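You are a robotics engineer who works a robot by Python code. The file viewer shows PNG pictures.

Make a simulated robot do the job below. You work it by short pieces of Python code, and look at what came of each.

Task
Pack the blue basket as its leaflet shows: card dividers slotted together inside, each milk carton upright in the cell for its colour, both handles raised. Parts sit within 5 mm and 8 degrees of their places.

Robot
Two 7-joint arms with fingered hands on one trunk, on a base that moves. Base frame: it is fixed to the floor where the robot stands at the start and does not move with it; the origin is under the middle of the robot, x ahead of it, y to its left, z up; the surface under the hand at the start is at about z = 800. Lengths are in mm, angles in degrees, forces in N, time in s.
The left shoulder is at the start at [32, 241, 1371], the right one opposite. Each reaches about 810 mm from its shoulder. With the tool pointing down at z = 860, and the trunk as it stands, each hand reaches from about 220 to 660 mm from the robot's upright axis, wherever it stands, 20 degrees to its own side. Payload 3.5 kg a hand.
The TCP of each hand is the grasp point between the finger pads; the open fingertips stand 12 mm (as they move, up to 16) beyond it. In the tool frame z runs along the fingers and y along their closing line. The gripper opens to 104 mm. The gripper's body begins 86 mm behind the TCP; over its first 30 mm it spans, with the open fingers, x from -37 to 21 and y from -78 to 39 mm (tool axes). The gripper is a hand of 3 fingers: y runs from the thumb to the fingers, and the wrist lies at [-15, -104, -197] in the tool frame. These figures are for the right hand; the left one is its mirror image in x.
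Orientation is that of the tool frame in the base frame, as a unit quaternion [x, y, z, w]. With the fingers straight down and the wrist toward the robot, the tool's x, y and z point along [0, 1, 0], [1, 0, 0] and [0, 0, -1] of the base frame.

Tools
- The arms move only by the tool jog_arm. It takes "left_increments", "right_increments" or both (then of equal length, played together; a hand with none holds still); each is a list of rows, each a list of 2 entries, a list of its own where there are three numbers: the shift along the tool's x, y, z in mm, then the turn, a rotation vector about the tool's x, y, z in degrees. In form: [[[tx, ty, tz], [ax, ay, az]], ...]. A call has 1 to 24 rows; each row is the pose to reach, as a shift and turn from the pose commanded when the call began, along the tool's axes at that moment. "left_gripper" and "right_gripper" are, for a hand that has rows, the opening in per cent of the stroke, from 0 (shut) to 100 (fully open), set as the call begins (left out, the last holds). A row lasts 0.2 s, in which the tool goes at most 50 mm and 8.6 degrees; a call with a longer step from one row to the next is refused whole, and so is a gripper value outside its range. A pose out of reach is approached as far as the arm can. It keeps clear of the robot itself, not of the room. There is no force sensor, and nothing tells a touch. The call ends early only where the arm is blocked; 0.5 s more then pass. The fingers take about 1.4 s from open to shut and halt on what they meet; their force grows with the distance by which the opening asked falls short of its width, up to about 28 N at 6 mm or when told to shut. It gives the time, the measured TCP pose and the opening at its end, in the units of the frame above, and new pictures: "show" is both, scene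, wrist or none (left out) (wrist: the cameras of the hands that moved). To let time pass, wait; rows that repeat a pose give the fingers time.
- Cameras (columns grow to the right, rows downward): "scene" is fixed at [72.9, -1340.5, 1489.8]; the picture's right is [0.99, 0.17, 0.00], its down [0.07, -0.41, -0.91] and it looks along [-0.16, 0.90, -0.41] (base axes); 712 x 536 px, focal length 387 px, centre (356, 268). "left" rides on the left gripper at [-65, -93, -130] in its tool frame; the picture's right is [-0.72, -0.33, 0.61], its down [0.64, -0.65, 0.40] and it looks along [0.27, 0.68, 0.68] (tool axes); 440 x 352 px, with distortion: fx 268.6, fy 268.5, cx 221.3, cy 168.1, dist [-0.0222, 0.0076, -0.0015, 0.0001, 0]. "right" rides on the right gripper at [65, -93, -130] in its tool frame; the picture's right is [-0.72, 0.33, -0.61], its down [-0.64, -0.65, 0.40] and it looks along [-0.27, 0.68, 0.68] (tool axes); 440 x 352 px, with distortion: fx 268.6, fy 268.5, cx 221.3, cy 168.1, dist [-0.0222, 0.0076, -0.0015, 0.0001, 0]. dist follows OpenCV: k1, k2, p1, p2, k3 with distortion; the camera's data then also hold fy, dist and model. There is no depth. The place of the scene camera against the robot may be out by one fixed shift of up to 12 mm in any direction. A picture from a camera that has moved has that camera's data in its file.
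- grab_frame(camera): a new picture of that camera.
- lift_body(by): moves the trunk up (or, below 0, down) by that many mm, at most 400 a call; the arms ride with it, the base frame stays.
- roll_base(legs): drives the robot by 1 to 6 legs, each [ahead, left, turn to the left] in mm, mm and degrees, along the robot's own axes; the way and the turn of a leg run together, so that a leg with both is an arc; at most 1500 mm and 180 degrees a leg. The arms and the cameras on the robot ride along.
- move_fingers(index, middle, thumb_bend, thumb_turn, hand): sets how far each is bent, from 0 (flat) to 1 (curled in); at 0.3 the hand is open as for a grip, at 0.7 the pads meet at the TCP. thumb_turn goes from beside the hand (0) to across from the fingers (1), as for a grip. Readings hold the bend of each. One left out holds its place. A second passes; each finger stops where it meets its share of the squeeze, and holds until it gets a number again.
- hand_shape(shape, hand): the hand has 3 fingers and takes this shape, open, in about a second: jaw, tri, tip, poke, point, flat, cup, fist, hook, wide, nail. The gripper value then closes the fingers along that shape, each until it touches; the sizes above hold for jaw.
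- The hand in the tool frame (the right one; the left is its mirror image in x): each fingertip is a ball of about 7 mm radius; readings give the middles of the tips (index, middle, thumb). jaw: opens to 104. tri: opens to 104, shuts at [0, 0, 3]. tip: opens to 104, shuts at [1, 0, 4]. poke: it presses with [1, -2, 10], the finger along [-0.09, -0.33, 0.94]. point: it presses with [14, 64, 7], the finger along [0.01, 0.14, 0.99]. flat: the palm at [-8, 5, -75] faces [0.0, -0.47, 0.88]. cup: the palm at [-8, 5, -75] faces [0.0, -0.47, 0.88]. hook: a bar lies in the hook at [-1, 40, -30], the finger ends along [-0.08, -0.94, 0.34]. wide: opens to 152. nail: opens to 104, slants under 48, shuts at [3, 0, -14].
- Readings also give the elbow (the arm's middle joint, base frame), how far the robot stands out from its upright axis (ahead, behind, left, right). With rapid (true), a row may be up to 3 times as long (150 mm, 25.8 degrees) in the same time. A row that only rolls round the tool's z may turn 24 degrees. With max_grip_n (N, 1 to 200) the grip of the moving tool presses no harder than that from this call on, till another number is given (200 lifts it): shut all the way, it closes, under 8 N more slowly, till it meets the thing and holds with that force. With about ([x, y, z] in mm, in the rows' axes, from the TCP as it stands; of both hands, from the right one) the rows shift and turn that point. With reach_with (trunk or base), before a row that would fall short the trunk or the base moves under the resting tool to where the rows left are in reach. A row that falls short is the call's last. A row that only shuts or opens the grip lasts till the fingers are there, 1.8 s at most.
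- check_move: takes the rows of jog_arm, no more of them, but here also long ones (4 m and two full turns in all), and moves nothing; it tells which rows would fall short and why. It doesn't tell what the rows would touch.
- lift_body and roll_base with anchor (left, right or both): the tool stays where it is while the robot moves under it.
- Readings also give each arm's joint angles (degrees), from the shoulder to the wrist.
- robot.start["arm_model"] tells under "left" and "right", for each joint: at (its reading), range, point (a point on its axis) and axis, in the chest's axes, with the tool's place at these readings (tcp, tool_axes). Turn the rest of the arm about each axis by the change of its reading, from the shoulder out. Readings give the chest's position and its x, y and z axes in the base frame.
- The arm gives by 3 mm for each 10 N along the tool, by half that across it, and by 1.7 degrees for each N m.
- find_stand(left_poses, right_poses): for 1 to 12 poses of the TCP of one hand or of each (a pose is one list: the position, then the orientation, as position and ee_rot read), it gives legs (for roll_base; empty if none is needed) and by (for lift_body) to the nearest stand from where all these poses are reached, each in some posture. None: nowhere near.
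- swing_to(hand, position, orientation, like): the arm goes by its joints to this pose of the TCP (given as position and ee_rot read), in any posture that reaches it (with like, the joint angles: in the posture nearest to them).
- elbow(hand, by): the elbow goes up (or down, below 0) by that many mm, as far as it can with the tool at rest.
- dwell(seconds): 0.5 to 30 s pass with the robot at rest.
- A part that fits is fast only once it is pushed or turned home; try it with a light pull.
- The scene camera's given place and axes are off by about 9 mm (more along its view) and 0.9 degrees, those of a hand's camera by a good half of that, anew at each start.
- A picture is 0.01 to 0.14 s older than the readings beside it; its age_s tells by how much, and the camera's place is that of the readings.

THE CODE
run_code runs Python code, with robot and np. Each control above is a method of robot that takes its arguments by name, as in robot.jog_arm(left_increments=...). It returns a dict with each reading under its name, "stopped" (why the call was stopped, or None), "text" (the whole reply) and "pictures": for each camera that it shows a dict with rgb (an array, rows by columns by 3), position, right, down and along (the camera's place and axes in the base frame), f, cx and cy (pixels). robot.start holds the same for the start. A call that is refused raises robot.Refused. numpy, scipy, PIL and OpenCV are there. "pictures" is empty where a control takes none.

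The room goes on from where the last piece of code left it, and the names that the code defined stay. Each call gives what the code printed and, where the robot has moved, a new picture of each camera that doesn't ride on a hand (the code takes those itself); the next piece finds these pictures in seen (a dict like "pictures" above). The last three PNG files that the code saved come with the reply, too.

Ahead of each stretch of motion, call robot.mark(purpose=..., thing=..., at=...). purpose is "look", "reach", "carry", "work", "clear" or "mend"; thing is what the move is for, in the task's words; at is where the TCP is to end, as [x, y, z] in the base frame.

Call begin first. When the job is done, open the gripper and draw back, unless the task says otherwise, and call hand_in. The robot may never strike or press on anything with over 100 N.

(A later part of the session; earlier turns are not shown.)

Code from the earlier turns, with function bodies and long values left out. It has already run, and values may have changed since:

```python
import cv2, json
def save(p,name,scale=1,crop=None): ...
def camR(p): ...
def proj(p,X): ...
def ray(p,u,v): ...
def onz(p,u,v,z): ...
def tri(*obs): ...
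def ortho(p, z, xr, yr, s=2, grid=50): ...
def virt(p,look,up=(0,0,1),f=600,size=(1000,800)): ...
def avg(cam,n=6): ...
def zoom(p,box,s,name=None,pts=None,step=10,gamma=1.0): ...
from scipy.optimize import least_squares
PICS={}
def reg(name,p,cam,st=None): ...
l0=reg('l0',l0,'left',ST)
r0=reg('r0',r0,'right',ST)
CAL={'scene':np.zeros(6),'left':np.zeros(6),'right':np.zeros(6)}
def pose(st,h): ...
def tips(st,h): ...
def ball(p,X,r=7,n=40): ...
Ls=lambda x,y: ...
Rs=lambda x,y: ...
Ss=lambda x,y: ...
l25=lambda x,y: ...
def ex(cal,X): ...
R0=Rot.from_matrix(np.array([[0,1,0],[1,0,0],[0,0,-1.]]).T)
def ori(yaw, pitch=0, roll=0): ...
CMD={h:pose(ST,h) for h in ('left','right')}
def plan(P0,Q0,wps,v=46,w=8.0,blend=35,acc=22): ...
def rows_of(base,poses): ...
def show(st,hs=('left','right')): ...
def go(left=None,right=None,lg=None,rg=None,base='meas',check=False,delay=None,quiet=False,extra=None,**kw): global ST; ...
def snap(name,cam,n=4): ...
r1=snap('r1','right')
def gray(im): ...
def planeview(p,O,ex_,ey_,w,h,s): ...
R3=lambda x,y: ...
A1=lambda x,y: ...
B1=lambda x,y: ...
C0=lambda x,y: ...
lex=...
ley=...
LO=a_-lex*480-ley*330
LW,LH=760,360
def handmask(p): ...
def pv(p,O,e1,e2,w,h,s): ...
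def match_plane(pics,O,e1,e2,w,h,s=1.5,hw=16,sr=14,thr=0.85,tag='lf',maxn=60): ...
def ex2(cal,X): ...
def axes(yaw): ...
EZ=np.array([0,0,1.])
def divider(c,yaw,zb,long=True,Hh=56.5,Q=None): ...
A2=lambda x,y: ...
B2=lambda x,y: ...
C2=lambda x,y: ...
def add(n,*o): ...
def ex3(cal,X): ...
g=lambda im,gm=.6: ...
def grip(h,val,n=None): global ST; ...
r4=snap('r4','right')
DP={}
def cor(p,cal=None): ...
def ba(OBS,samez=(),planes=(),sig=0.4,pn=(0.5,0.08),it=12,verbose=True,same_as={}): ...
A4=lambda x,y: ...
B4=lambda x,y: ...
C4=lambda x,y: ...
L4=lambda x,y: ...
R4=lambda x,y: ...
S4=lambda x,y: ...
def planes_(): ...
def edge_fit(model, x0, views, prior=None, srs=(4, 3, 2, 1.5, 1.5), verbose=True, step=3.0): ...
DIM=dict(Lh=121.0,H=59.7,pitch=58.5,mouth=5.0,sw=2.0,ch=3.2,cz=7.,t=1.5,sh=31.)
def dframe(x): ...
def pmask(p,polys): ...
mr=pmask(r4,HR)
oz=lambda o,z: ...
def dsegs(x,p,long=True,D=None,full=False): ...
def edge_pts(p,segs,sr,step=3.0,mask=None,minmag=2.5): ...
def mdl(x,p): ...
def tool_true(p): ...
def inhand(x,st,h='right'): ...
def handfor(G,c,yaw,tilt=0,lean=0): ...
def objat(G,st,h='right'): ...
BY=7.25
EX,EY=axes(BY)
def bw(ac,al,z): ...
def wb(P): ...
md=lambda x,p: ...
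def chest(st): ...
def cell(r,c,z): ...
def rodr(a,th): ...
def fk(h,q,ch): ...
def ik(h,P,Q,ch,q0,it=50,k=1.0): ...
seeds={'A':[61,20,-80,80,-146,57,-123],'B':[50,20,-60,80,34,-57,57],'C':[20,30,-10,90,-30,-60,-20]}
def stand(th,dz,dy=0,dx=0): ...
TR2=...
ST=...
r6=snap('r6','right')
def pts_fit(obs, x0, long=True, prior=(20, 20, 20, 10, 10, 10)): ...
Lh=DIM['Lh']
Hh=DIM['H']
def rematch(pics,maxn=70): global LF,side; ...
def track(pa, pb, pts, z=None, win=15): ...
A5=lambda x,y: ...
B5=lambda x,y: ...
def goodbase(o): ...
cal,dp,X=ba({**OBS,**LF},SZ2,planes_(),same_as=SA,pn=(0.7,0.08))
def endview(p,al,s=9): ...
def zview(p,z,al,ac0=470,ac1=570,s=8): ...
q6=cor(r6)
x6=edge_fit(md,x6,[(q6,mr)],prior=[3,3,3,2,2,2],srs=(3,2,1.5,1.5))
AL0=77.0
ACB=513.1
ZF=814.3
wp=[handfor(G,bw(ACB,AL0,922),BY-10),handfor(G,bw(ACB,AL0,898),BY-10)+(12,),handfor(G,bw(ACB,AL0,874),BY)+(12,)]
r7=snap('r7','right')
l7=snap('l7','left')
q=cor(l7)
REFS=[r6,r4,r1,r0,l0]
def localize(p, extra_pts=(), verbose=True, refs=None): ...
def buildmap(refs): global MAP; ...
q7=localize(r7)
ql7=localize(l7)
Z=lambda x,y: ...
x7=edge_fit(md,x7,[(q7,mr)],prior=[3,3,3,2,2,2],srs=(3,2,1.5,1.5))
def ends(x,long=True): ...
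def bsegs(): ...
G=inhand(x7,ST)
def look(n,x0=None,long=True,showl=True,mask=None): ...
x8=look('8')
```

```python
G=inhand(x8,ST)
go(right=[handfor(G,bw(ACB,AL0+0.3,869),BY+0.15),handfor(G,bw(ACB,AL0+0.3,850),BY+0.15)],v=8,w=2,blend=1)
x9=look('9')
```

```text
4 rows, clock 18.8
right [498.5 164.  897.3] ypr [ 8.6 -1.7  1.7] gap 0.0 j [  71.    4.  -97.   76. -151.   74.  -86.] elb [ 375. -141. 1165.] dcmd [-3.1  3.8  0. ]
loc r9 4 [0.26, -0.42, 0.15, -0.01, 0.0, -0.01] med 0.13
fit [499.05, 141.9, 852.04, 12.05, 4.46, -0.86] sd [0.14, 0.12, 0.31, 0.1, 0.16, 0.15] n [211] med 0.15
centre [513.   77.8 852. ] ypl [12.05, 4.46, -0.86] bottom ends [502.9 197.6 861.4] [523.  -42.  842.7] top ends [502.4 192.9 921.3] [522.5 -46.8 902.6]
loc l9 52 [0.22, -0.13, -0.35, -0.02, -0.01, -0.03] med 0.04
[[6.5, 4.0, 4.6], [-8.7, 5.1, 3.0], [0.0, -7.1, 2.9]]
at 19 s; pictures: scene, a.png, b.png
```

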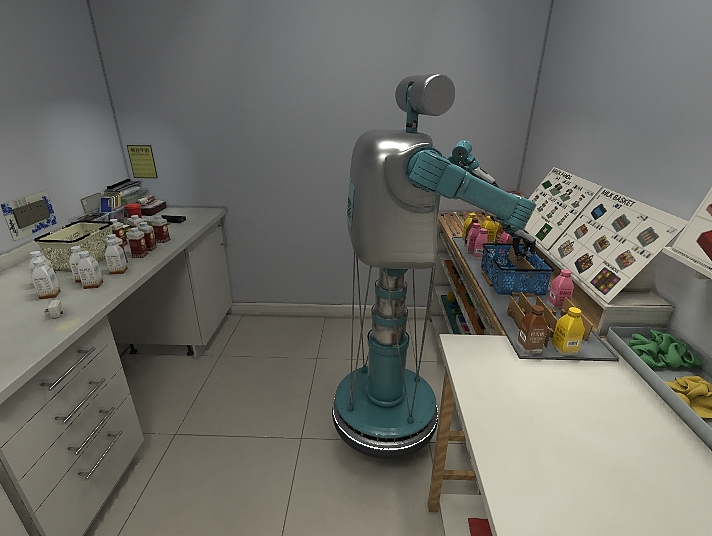

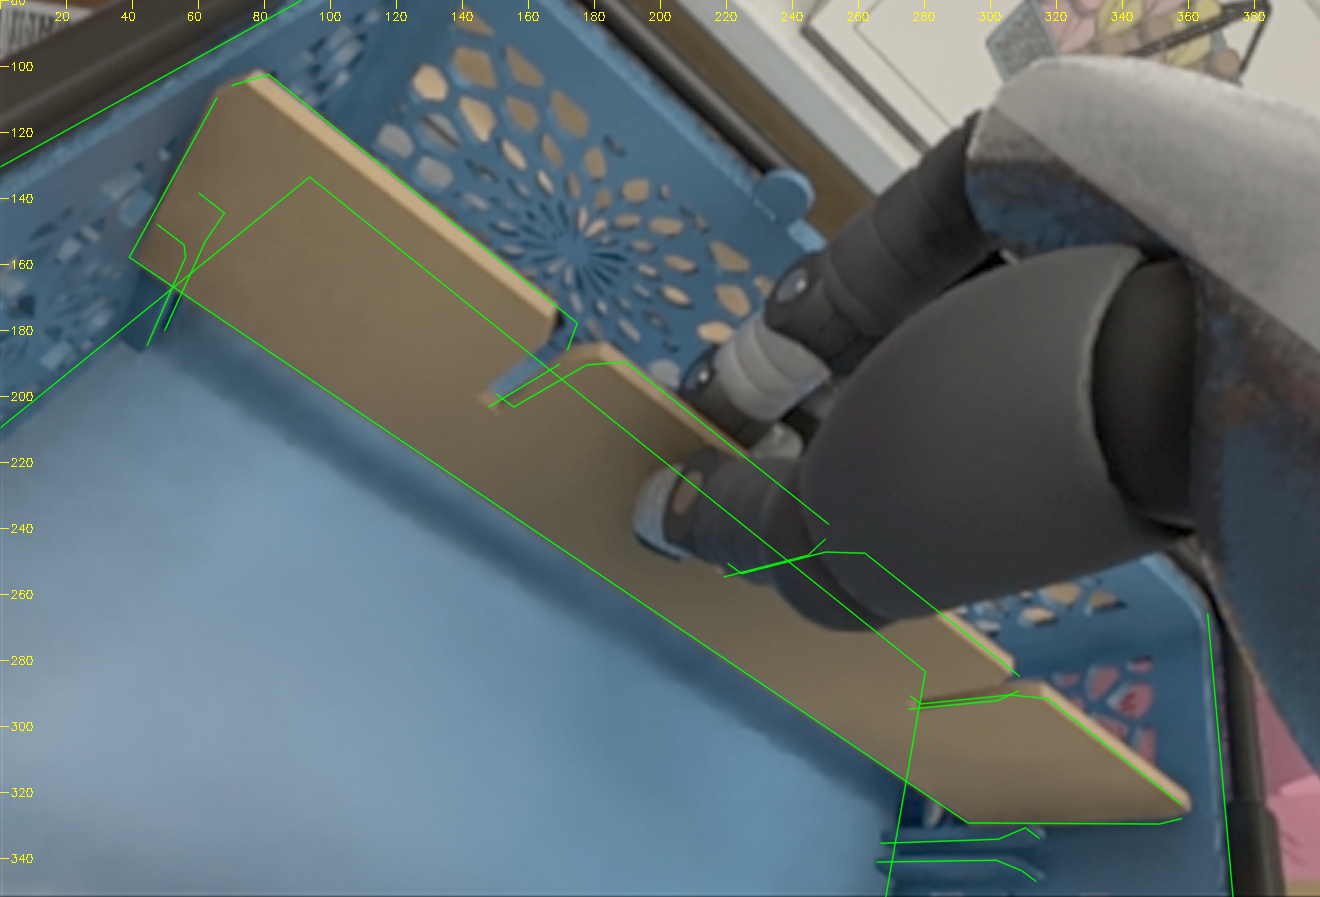

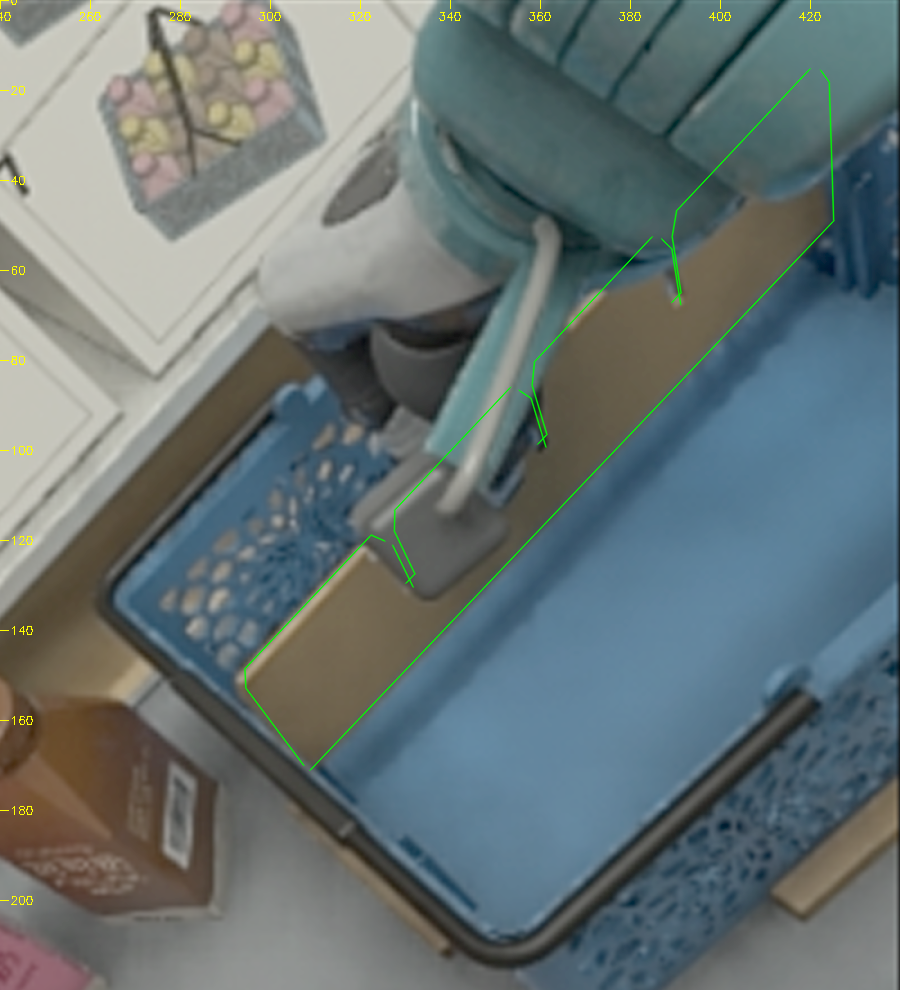

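```python
q9=cor(PICS['r9'])
x9=pts_fit([(q9,*Z(128,260),(-1.5,Lh,0)),(q9,*Z(965,824),(-1.5,-Lh,0)),(q9,*Z(1190,806),(0,-Lh+3,Hh)),(q9,*Z(252,76),(0,Lh-3,Hh)),(q9,*Z(490,400),(0,58.5,30)),(q9,*Z(915,703),(0,-58.5,30)),(q9,*Z(556,318),(0,63.5,Hh)),(q9,*Z(600,348),(0,53.5,Hh)),(q9,*Z(1043,687),(0,-63.5,Hh))],x9)
ends(x9)
x9b=edge_fit(md,x9,[(q9,mr)],prior=[3,3,3,2,2,2],srs=(1.5,1.5,1)); ends(x9b)
zoom(q9,(0,80,400,352),3.3,'a.png',step=20,gamma=.6)
zoom(q9,(0,80,400,352),3.3,'b.png',step=20,gamma=.6,pts=[np.array(s_) for s_ in dsegs(x9b,q9,True,None,True)]);
```

```text
pts [499.5 142.5 850.3  11.2   2.5   1. ] 2.61
centre [513.5  78.3 850.3] ypl [11.22, 2.49, 1.0] bottom ends [505.2 198.5 855.5] [521.8 -41.9 845. ] top ends [506.4 196.  915.5] [523.1 -44.4 905.1]
fit [500.05, 142.22, 849.98, 10.78, 1.76, 1.31] sd [0.08, 0.08, 0.19, 0.07, 0.11, 0.09] n [213] med 0.07
centre [514.  78. 850.] ypl [10.78, 1.76, 1.31] bottom ends [506.6 198.3 853.7] [521.4 -42.3 846.3] top ends [508.1 196.5 913.7] [522.9 -44.1 906.3]
at 19 s; pictures: a.png, b.png
```

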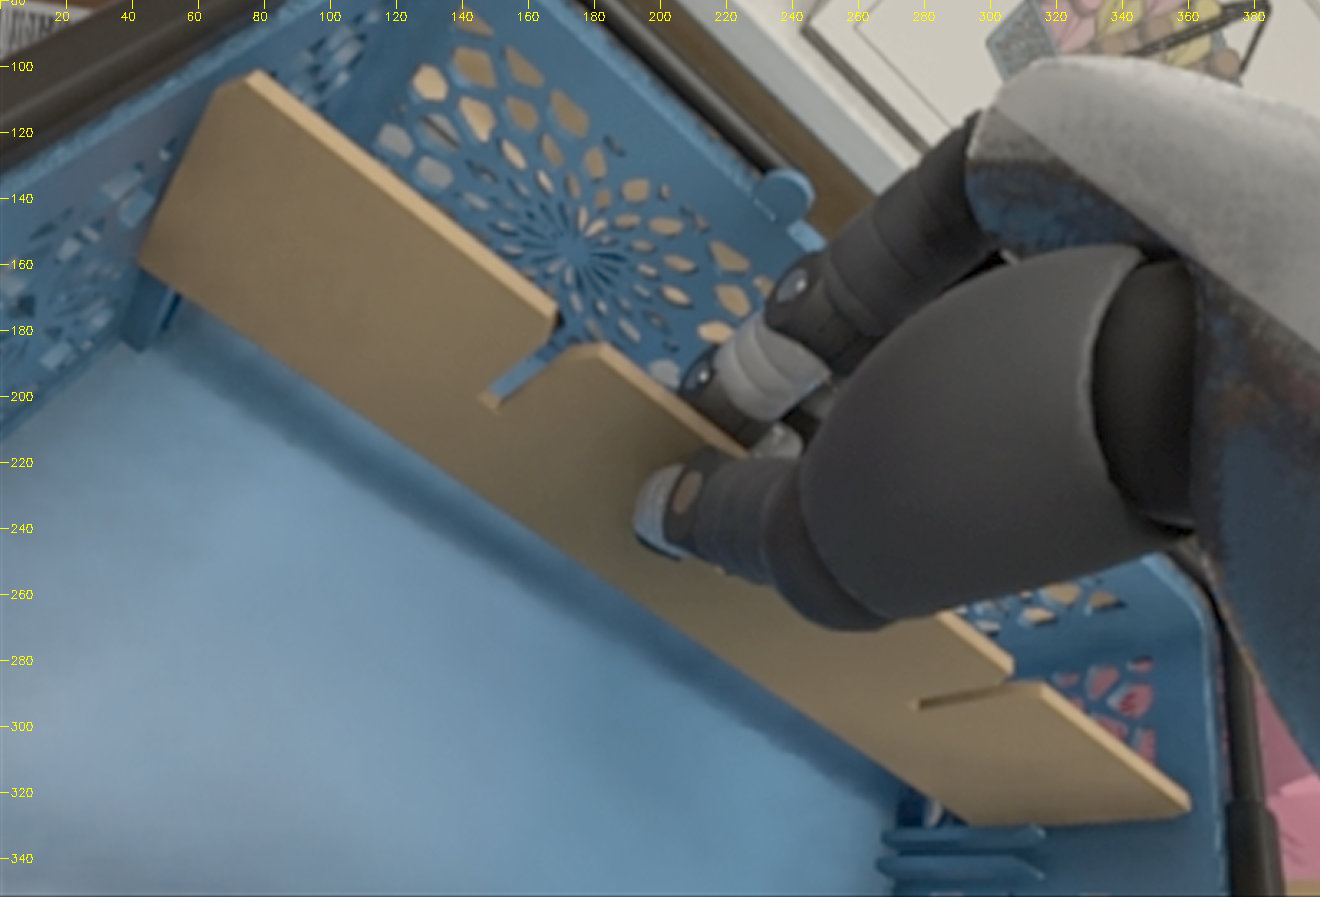

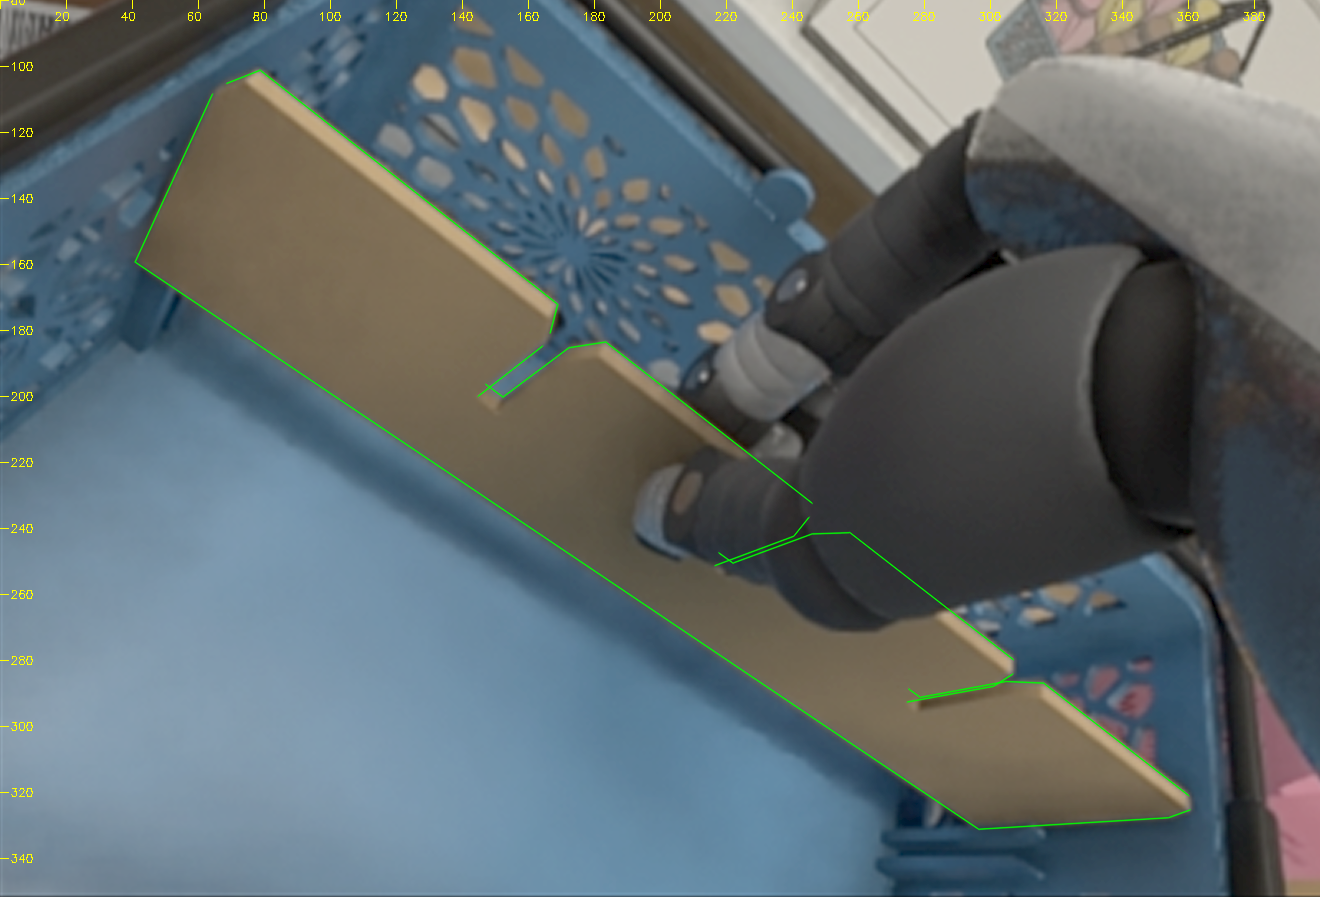

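```python
G=inhand(x9b,ST)
robot.mark(purpose='mend',thing='long card divider',at=handfor(G,bw(ACB,AL0,872),BY)[0].tolist())
go(right=[handfor(G,bw(514,AL0+0.2,869),10.7,0.6,0.8),handfor(G,bw(ACB,AL0,872),BY+1.0)],v=10,w=2,blend=1,extra=dict(max_grip_n=9))
def look(n,x0=None,long=True,showl=False,mask=None):
    r=snap('r'+n,'right'); q=localize(r); xi=objat(G,ST) if x0 is None else np.array(x0)
    m=(lambda x,p:dsegs(x,p,long)); mask=mr if mask is None else mask; best=None
    for dy in (0,-3,3):
        x=edge_fit(m,xi+[0,0,0,dy,0,0],[(q,mask)],prior=[4,4,4,3,3,3],srs=(7,4,3,2,1.5),verbose=False,step=4)
        e=edge_pts(q,m(x,q),1.0,mask=mask,step=2); S_=np.array(m(x,q)); I=e[:,0].astype(int); P=S_[I,0]+(S_[I,1]-S_[I,0])*e[:,1:2]
        sc=(abs(((proj(q,P)-e[:,2:4])*e[:,4:6]).sum(1))<0.35).sum()
        if best is None or sc>best[0]: best=(sc,x)
    x=edge_fit(m,best[1],[(q,mask)],prior=[4,4,4,3,3,3],srs=(1.5,1)); ends(x,long)
    Gn=inhand(x,ST); print('score',best[0],'in hand',Gn[0],(Gn[1]*R0).as_rotvec(degrees=True) if 0 else np.round((R0*Gn[1]).as_euler('ZXY',degrees=True),2).tolist())
    zoom(q,(0,80,400,352),3.3,'a.png',step=20,gamma=.6,pts=[np.array(s_) for s_ in dsegs(x,q,long,None,True)]+bsegs())
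    if showl:
        l=snap('l'+n,'left'); ql=localize(l); zoom(ql,(240,0,440,220),4.5,'b.png',step=20,gamma=.6,pts=[np.array(s_) for s_ in dsegs(x,ql,long,None,True)])
    print(ST['right_fingertips'],ST['right_finger_gap']); return x
x10=look('10')
```

```text
4 rows, clock 20.1
right [497.5 164.4 917.4] ypr [ 6.2 -3.   0.2] gap 0.0 j [  73.    3.  -97.   78. -151.   79.  -84.] elb [ 375. -136. 1176.] dcmd [-3.   3.8 -1.2]
loc r10 14 [0.87, -0.59, 0.48, -0.01, -0.01, -0.0] med 0.11
fit [498.96, 141.89, 871.51, 5.52, 0.93, -2.59] sd [0.1, 0.08, 0.19, 0.08, 0.11, 0.08] n [214] med 0.07
centre [512.9  77.8 871.5] ypl [5.52, 0.93, -2.59] bottom ends [516.5 198.3 873.5] [509.2 -42.7 869.6] top ends [513.8 197.4 933.5] [506.5 -43.6 929.6]
score 292 in hand [-22.5  -3.4  45.8] [-0.69, 0.97, 0.41]
[[6.1, 4.6, 4.8], [-11.3, 4.7, 3.1], [0.1, -8.2, 3.6]] 0.0
at 20 s; pictures: scene, a.png
```

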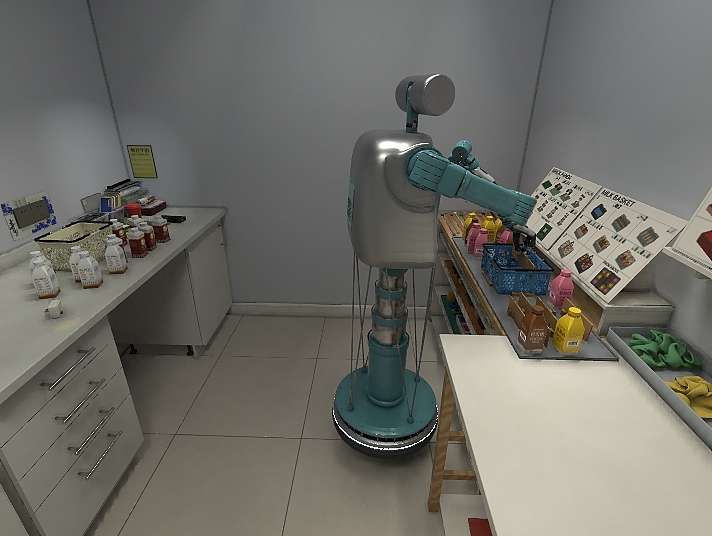

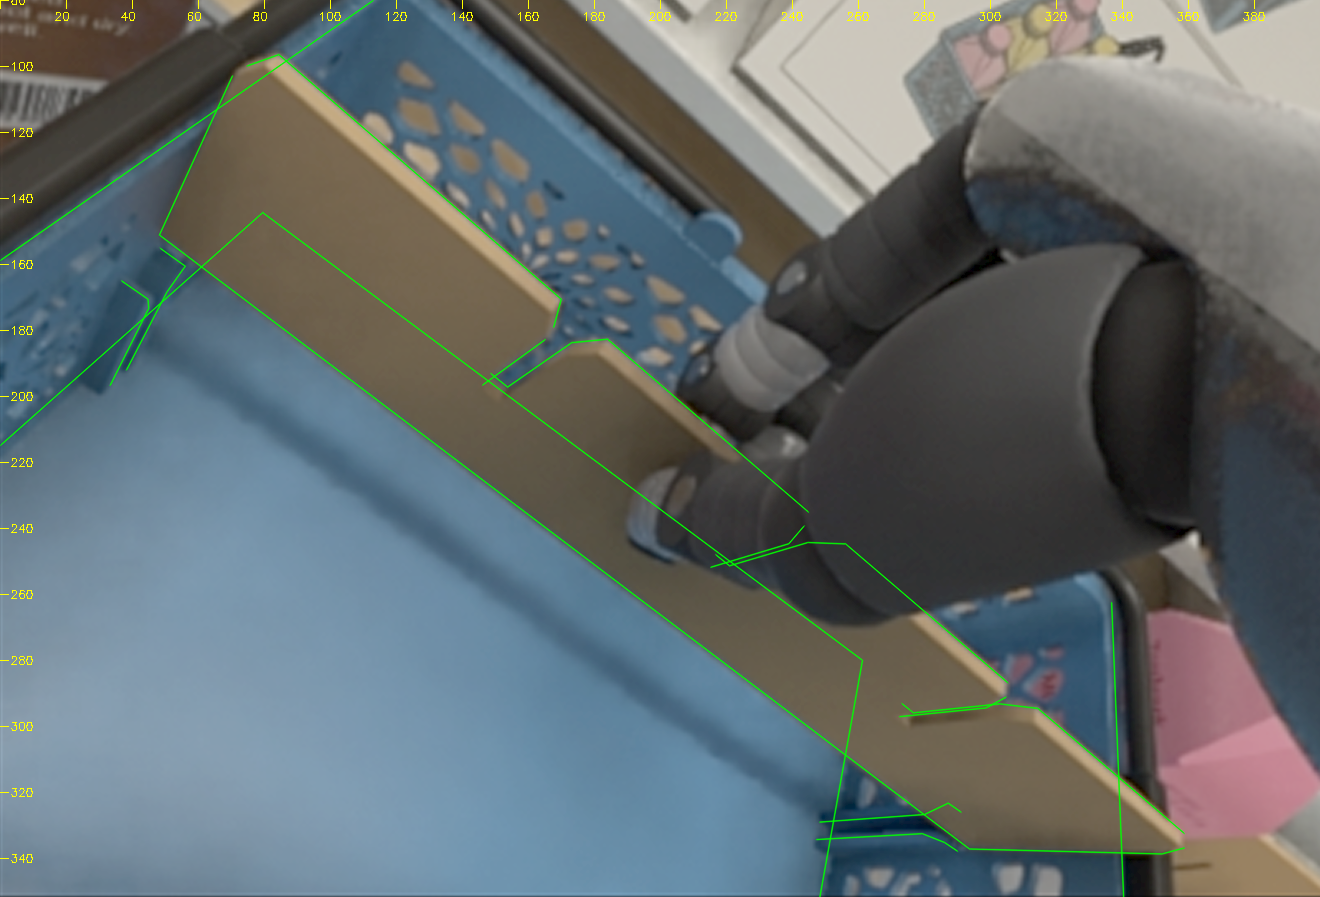

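```python
G=inhand(x10,ST)
robot.mark(purpose='carry',thing='long card divider',at=handfor(G,bw(ACB,AL0,ZF),BY)[0].tolist())
go(right=[handfor(G,bw(ACB,AL0,868.5),BY)],v=8,w=2)
x11=look('11')
```

```text
2 rows, clock 20.9
right [499.5 165.2 915.9] ypr [ 7.9 -0.9 -0.9] gap 0.0 j [  73.    3.  -96.   75. -148.   77.  -88.] elb [ 372. -133. 1179.] dcmd [-2.6  4.5  0.7]
loc r11 10 [-0.61, -0.92, 0.38, -0.02, 0.03, 0.01] med 0.19
fit [500.14, 142.03, 867.86, 7.12, -0.09, -0.0] sd [0.1, 0.09, 0.21, 0.08, 0.12, 0.09] n [213] med 0.07
centre [514.1  77.8 867.9] ypl [7.12, -0.09, -0.0] bottom ends [514.3 198.4 867.7] [513.8 -42.8 868.1] top ends [514.3 198.5 927.8] [513.8 -42.7 928.2]
score 290 in hand [-22.2  -3.2  48.4] [-0.75, 0.92, 0.75]
[[6.1, 4.6, 4.8], [-11.3, 4.7, 3.1], [0.1, -8.2, 3.6]] 0.0
at 21 s; pictures: scene, a.png
```

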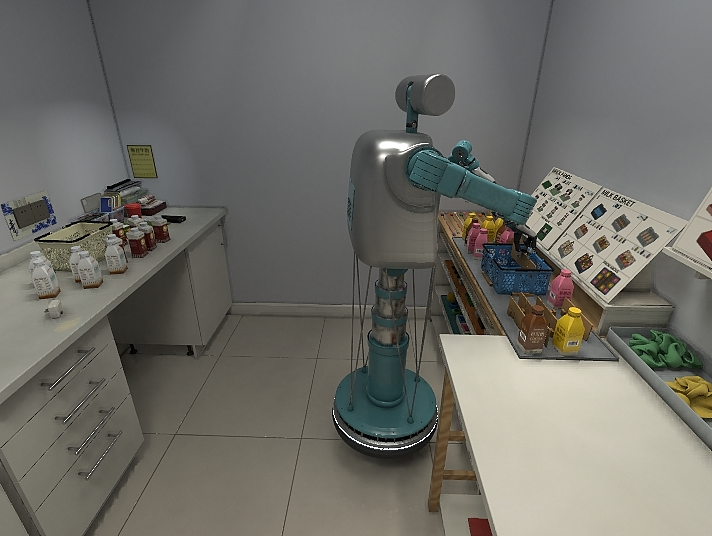

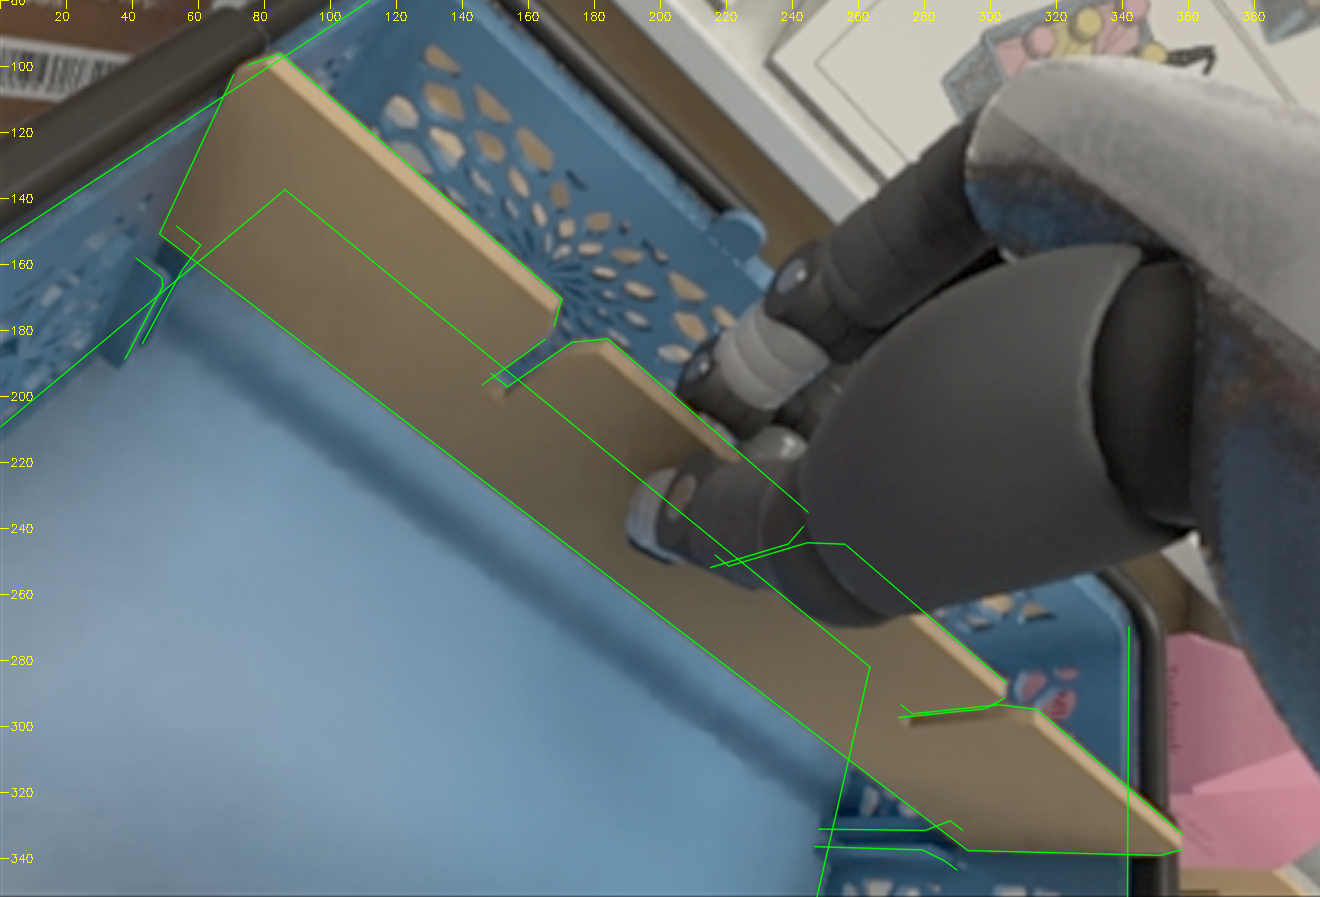

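```python
G=inhand(x11,ST)
go(right=[handfor(G,bw(ACB,AL0+.2,855),BY)+(8,),handfor(G,bw(ACB,AL0+.2,ZF-1),BY)],v=14,w=2,blend=1)
x12=look('12')
zoom(PICS['r12'],(0,0,440,352),3,'b.png',step=20,gamma=.6);
```

```text
5 rows, clock 22.3
right [499.5 164.1 862.2] ypr [ 7.9 -0.9 -0.9] gap 0.0 j [  68.    0. -100.   67. -151.   71.  -87.] elb [ 360. -122. 1154.] dcmd [-1.7  4.5  1.5]
loc r12 11 [1.13, -0.52, 0.83, -0.01, 0.01, -0.01] med 0.12
fit [500.05, 140.18, 814.04, 7.03, -0.4, -0.18] sd [0.11, 0.1, 0.24, 0.08, 0.13, 0.09] n [196] med 0.04
centre [513.7  76.  814. ] ypl [7.03, -0.4, -0.18] bottom ends [514.2 196.5 813.2] [513.3 -44.6 814.9] top ends [514.  197.  873.3] [513.1 -44.2 875. ]
score 269 in hand [-22.9  -3.3  48.5] [-0.83, 0.61, 0.57]
[[6.1, 4.6, 4.8], [-11.3, 4.7, 3.1], [0.9, -8.6, 3.6]] 0.0
at 22 s; pictures: scene, a.png, b.png
```

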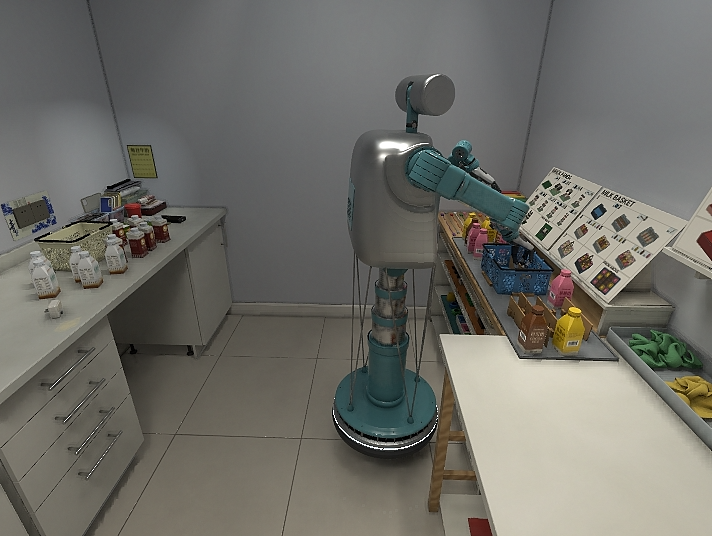

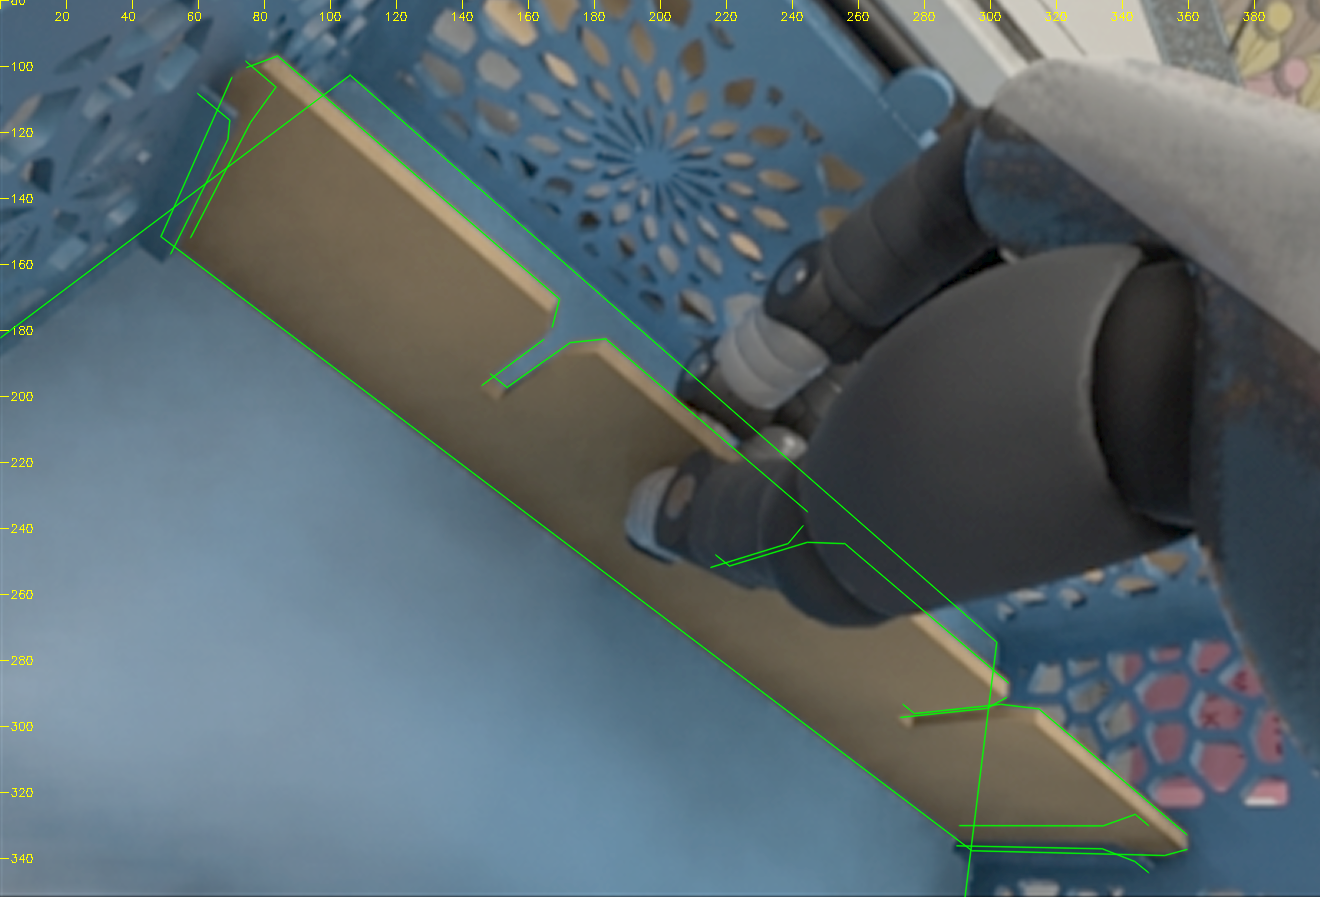

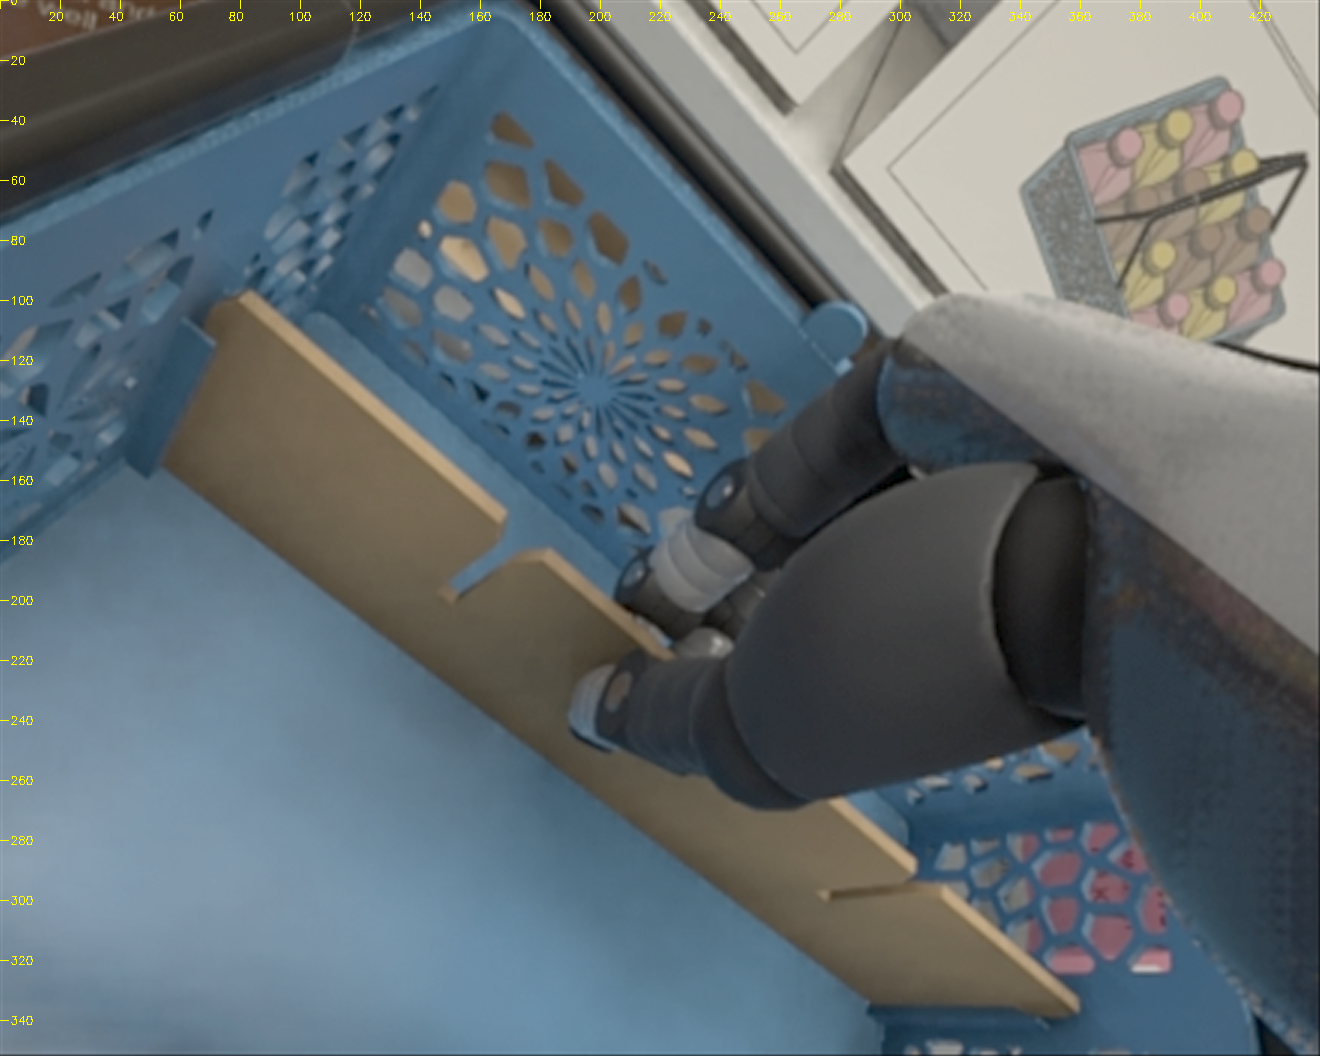

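```python
ch=chest(ST); qA=np.array(ST['right_joint angles'])
print('long2',X['long2top'],wb(X['long2top']),'short2',wb(X['short2top']),'short1',wb(X['short1top']))
for za,zb in ((1010,1000),(1050,1050)):
    qa=ik('right',np.array([490,150,za]),ori(8),ch,qA,k=0)[0]
    for sd in (seeds['B'],[60,40,-80,100,30,-70,70]):
        qb,e,mg,j,el=ik('right',np.array([465,-172,zb]),ori(7.3),ch,sd,k=0.3); print(np.round(qa),np.round(qb),e,mg,el)
        for t in np.linspace(0,1,9):
            p,Rm,pts,ax=fk('right',qa+(qb-qa)*t,ch); print('   ',p,'wrist',pts[5],'cam',p+Rm@[65,-93,-130])
for n,P,yw in TR2:
    q,e,mg,j,el=ik('right',np.array(P,float),ori(yw),ch,seeds['A']); print(n,'A',round(e),round(mg),j,end=' | ')
```

```text
long2 [452.8 -77.7 868.9] [ 439.4 -134.2  868.9] short2 [ 483.9 -165.6  869. ] short1 [ 574.9 -165.7  869.3]
[  81.    9.  -90.   91. -139.   88.  -89.] [ 39.  70. -52. 136.  34. -78.  70.] 2.8421709430404007e-13 8.383585199290707 [ 264.1 -462.  1198. ]
    [ 490.  150. 1010.] wrist [ 388.6  120.5 1207.3] cam [ 388.9  201.4 1140. ]
    [ 403.1  193.8 1005.9] wrist [ 402.7   79.4 1198.2] cam [ 398.4  182.7 1178. ]
    [ 359.9  220.3 1074.6] wrist [ 412.5   36.  1189.9] cam [ 442.   136.4 1201. ]
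    [ 387.6  211.6 1159.4] wrist [ 417.3   -8.9 1183.2] cam [ 485.3   71.4 1183.5]
    [ 462.7  163.7 1204.8] wrist [ 416.5  -53.7 1179. ] cam [ 492.9    6.9 1139.4]
    [ 536.6   87.4 1189.4] wrist [ 410.1  -96.9 1178. ] cam [ 460.8  -41.9 1103.9]
    [ 568.5   -0.8 1128.1] wrist [ 398.6 -136.7 1180.7] cam [ 414.6  -73.  1098.4]
    [ 542.3  -88.7 1054. ] wrist [ 382.7 -171.5 1187.3] cam [ 380.9  -95.1 1114.9]
    [ 465. -172. 1000.] wrist [ 363.3 -200.2 1197.3] cam [ 364.5 -119.3 1130. ]
[  81.    9.  -90.   91. -139.   88.  -89.] [ 59.  73. -74. 136.  35. -74.  77.] 2.0495186137532011e-13 8.383069738959193 [ 276.2 -464.1 1231.1]
    [ 490.  150. 1010.] wrist [ 388.6  120.5 1207.3] cam [ 388.9  201.4 1140. ]
    [ 412.3  183.7 1002. ] wrist [ 404.5   77.9 1199.1] cam [ 401.8  180.2 1174.2]
    [ 367.2  206.5 1057.4] wrist [ 414.7   34.2 1192.1] cam [ 443.6  135.3 1194.8]
    [ 383.3  204.2 1132.4] wrist [ 419.1   -9.9 1186.8] cam [ 484.5   72.2 1178.5]
    [ 446.7  168.6 1178.5] wrist [ 417.8  -53.3 1183.6] cam [ 490.4    6.9 1136.7]
    [ 516.7  102.1 1171.8] wrist [ 411.1  -94.9 1183. ] cam [ 456.2  -44.  1102.6]
    [ 553.2   15.3 1120.6] wrist [ 399.4 -133.9 1185.1] cam [ 408.   -75.1 1098.1]
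    [ 535.5  -79.2 1052.8] wrist [ 383.3 -169.3 1189.9] cam [ 375.6  -95.1 1115.5]
    [ 465. -172. 1000.] wrist [ 363.3 -200.2 1197.3] cam [ 364.5 -119.3 1130. ]
[  85.    9.  -87.   92. -136.   91.  -91.] [ 46.  71. -48. 138.  43. -84.  69.] 5.684341886080802e-14 5.560129043299071 [ 271.6 -462.7 1214.5]
    [ 490.  150. 1050.] wrist [ 388.6  120.5 1247.3] cam [ 388.9  201.4 1180. ]
    [ 403.1  198.2 1053. ] wrist [ 404.8   78.4 1242. ] cam [ 397.3  182.  1224.7]
    [ 358.6  223.4 1132.6] wrist [ 416.3   33.9 1236.8] cam [ 441.5  134.5 1255.1]
    [ 387.7  209.3 1228.5] wrist [ 422.1  -11.7 1232.6] cam [ 488.1   69.7 1242.6]
    [ 466.9  156.5 1279.7] wrist [ 421.7  -57.  1230.1] cam [ 499.6    7.1 1199.8]
    [ 545.    79.2 1262.6] wrist [ 415.  -100.1 1230.1] cam [ 469.7  -40.  1163.1]
    [ 578.    -6.  1193.9] wrist [ 402.5 -139.3 1233. ] cam [ 422.9  -71.1 1155.4]
    [ 548.5  -89.9 1110.8] wrist [ 384.9 -173.1 1238.9] cam [ 386.1  -94.4 1168.9]
    [ 465. -172. 1050.] wrist [ 363.3 -200.2 1247.3] cam [ 364.5 -119.3 1180. ]
[  85.    9.  -87.   92. -136.   91.  -91.] [ 66.  74. -70. 138.  45. -79.  74.] 6.355287432313019e-14 5.559919380080203 [ 277.6 -466.7 1248.1]
    [ 490.  150. 1050.] wrist [ 388.6  120.5 1247.3] cam [ 388.9  201.4 1180. ]
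    [ 411.8  188.2 1048.5] wrist [ 406.1   77.3 1242.8] cam [ 400.3  180.  1220.5]
    [ 365.   211.  1114.1] wrist [ 417.5   32.9 1239. ] cam [ 442.1  134.8 1248.3]
    [ 382.2  205.5 1200.1] wrist [ 422.7  -11.6 1236.2] cam [ 485.8   72.6 1237.3]
    [ 450.1  166.  1252.8] wrist [ 421.7  -55.3 1234.8] cam [ 495.8    9.2 1197. ]
    [ 525.    97.5 1245.5] wrist [ 414.7  -96.9 1235.2] cam [ 464.3  -40.5 1161.5]
    [ 563.3   11.5 1187.3] wrist [ 402.3 -135.6 1237.4] cam [ 416.1  -72.3 1154.4]
    [ 542.5  -80.9 1110.2] wrist [ 384.9 -170.3 1241.5] cam [ 380.8  -94.2 1168.9]
    [ 465. -172. 1050.] wrist [ 363.3 -200.2 1247.3] cam [ 364.5 -119.3 1180. ]
L back A 0 21 2 | L front A 0 20 5 | pickL2 A 7 0 5 | pickS1 A 0 15 5 | pickS3 A 25 0 5 | Sl+ A 41 0 3 | Sr+ A 16 0 3 | Sl+hi A 110 0 7 | yel A 0 25 7 | c03 A 0 21 5 | c23hi A 0 19 4 | c22 A 0 21 5 | yelhi A 0 12 7 | brn A 0 5 5 | pinkhi A 0 33 6 |
at 22 s; pictures: none, as the robot has not moved
```

```python
P,Q=pose(ST,'right')
robot.mark(purpose='clear',thing='long card divider',at=[490,30,1010])
grip('right',28)
r13=snap('r13','right')
go(right=[(P+[0,0,40],None,30),(P+[0,0,135],ori(BY)),([490,30,1010],ori(BY))],blend=50)
r14=snap('r14','right')
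cL2=bw(439.0,-252.0,0); g2=cL2+24*EY
robot.mark(purpose='reach',thing='long card divider',at=(g2+855*EZ).tolist())
def swing(h,P,Q,like):
    global ST
    ST=robot.swing_to(hand=h,position=[float(a) for a in P],orientation=Q.as_quat().tolist(),like=[float(a) for a in like]); CMD[h]=pose(ST,h); show(ST,[h]); print(ST['clock'])
qb=ik('right',g2+965*EZ,ori(BY),chest(ST),[50,60,-62,130,30,-72,65],k=0.2); print(qb)
swing('right',g2+965*EZ,ori(BY),qb[0])
r15=snap('r15','right'); q=cor(r15)
zoom(q,(0,0,440,352),3,'a.png',step=20,gamma=.7,pts=[np.array(s_) for s_ in dsegs(np.r_[cL2[:2],809.3,BY,0,0],q,True,None,True)])
zoom(r14,(0,0,440,352),2.5,'b.png',step=20,gamma=.7);
```

```text
grip right gap 28.0 [[6.3, 22.3, 5.3], [-11.6, 22.1, 4.2], [0.1, -21.3, 3.1]] [499.4, 164.0, 862.1] 23.7 None
8 rows, clock 25.8
right [ 489.2   30.  1008.1] ypr [ 7.5  0.  -0. ] gap 28.3 j [  80.   31.  -90.  113. -141.   88.  -88.] elb [ 395. -278. 1220.] dcmd [-2.1  3.6 -1.2]
(array([ 42.3,  69.4, -62.2, 132.5,  27.8, -73.2,  74.7]), np.float64(4.1382633578908315e-13), np.float64(11.48007980237449), 4, array([ 266.5, -459.5, 1197.2]))
right [ 464.  -171.6  964.5] ypr [ 7.2 -0.2 -0.2] gap 28.3 j [ 40.  69. -59. 132.  28. -74.  74.] elb [ 266. -460. 1192.] dcmd [0. 0. 0.]
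29.9
at 30 s; pictures: scene, a.png, b.png
```

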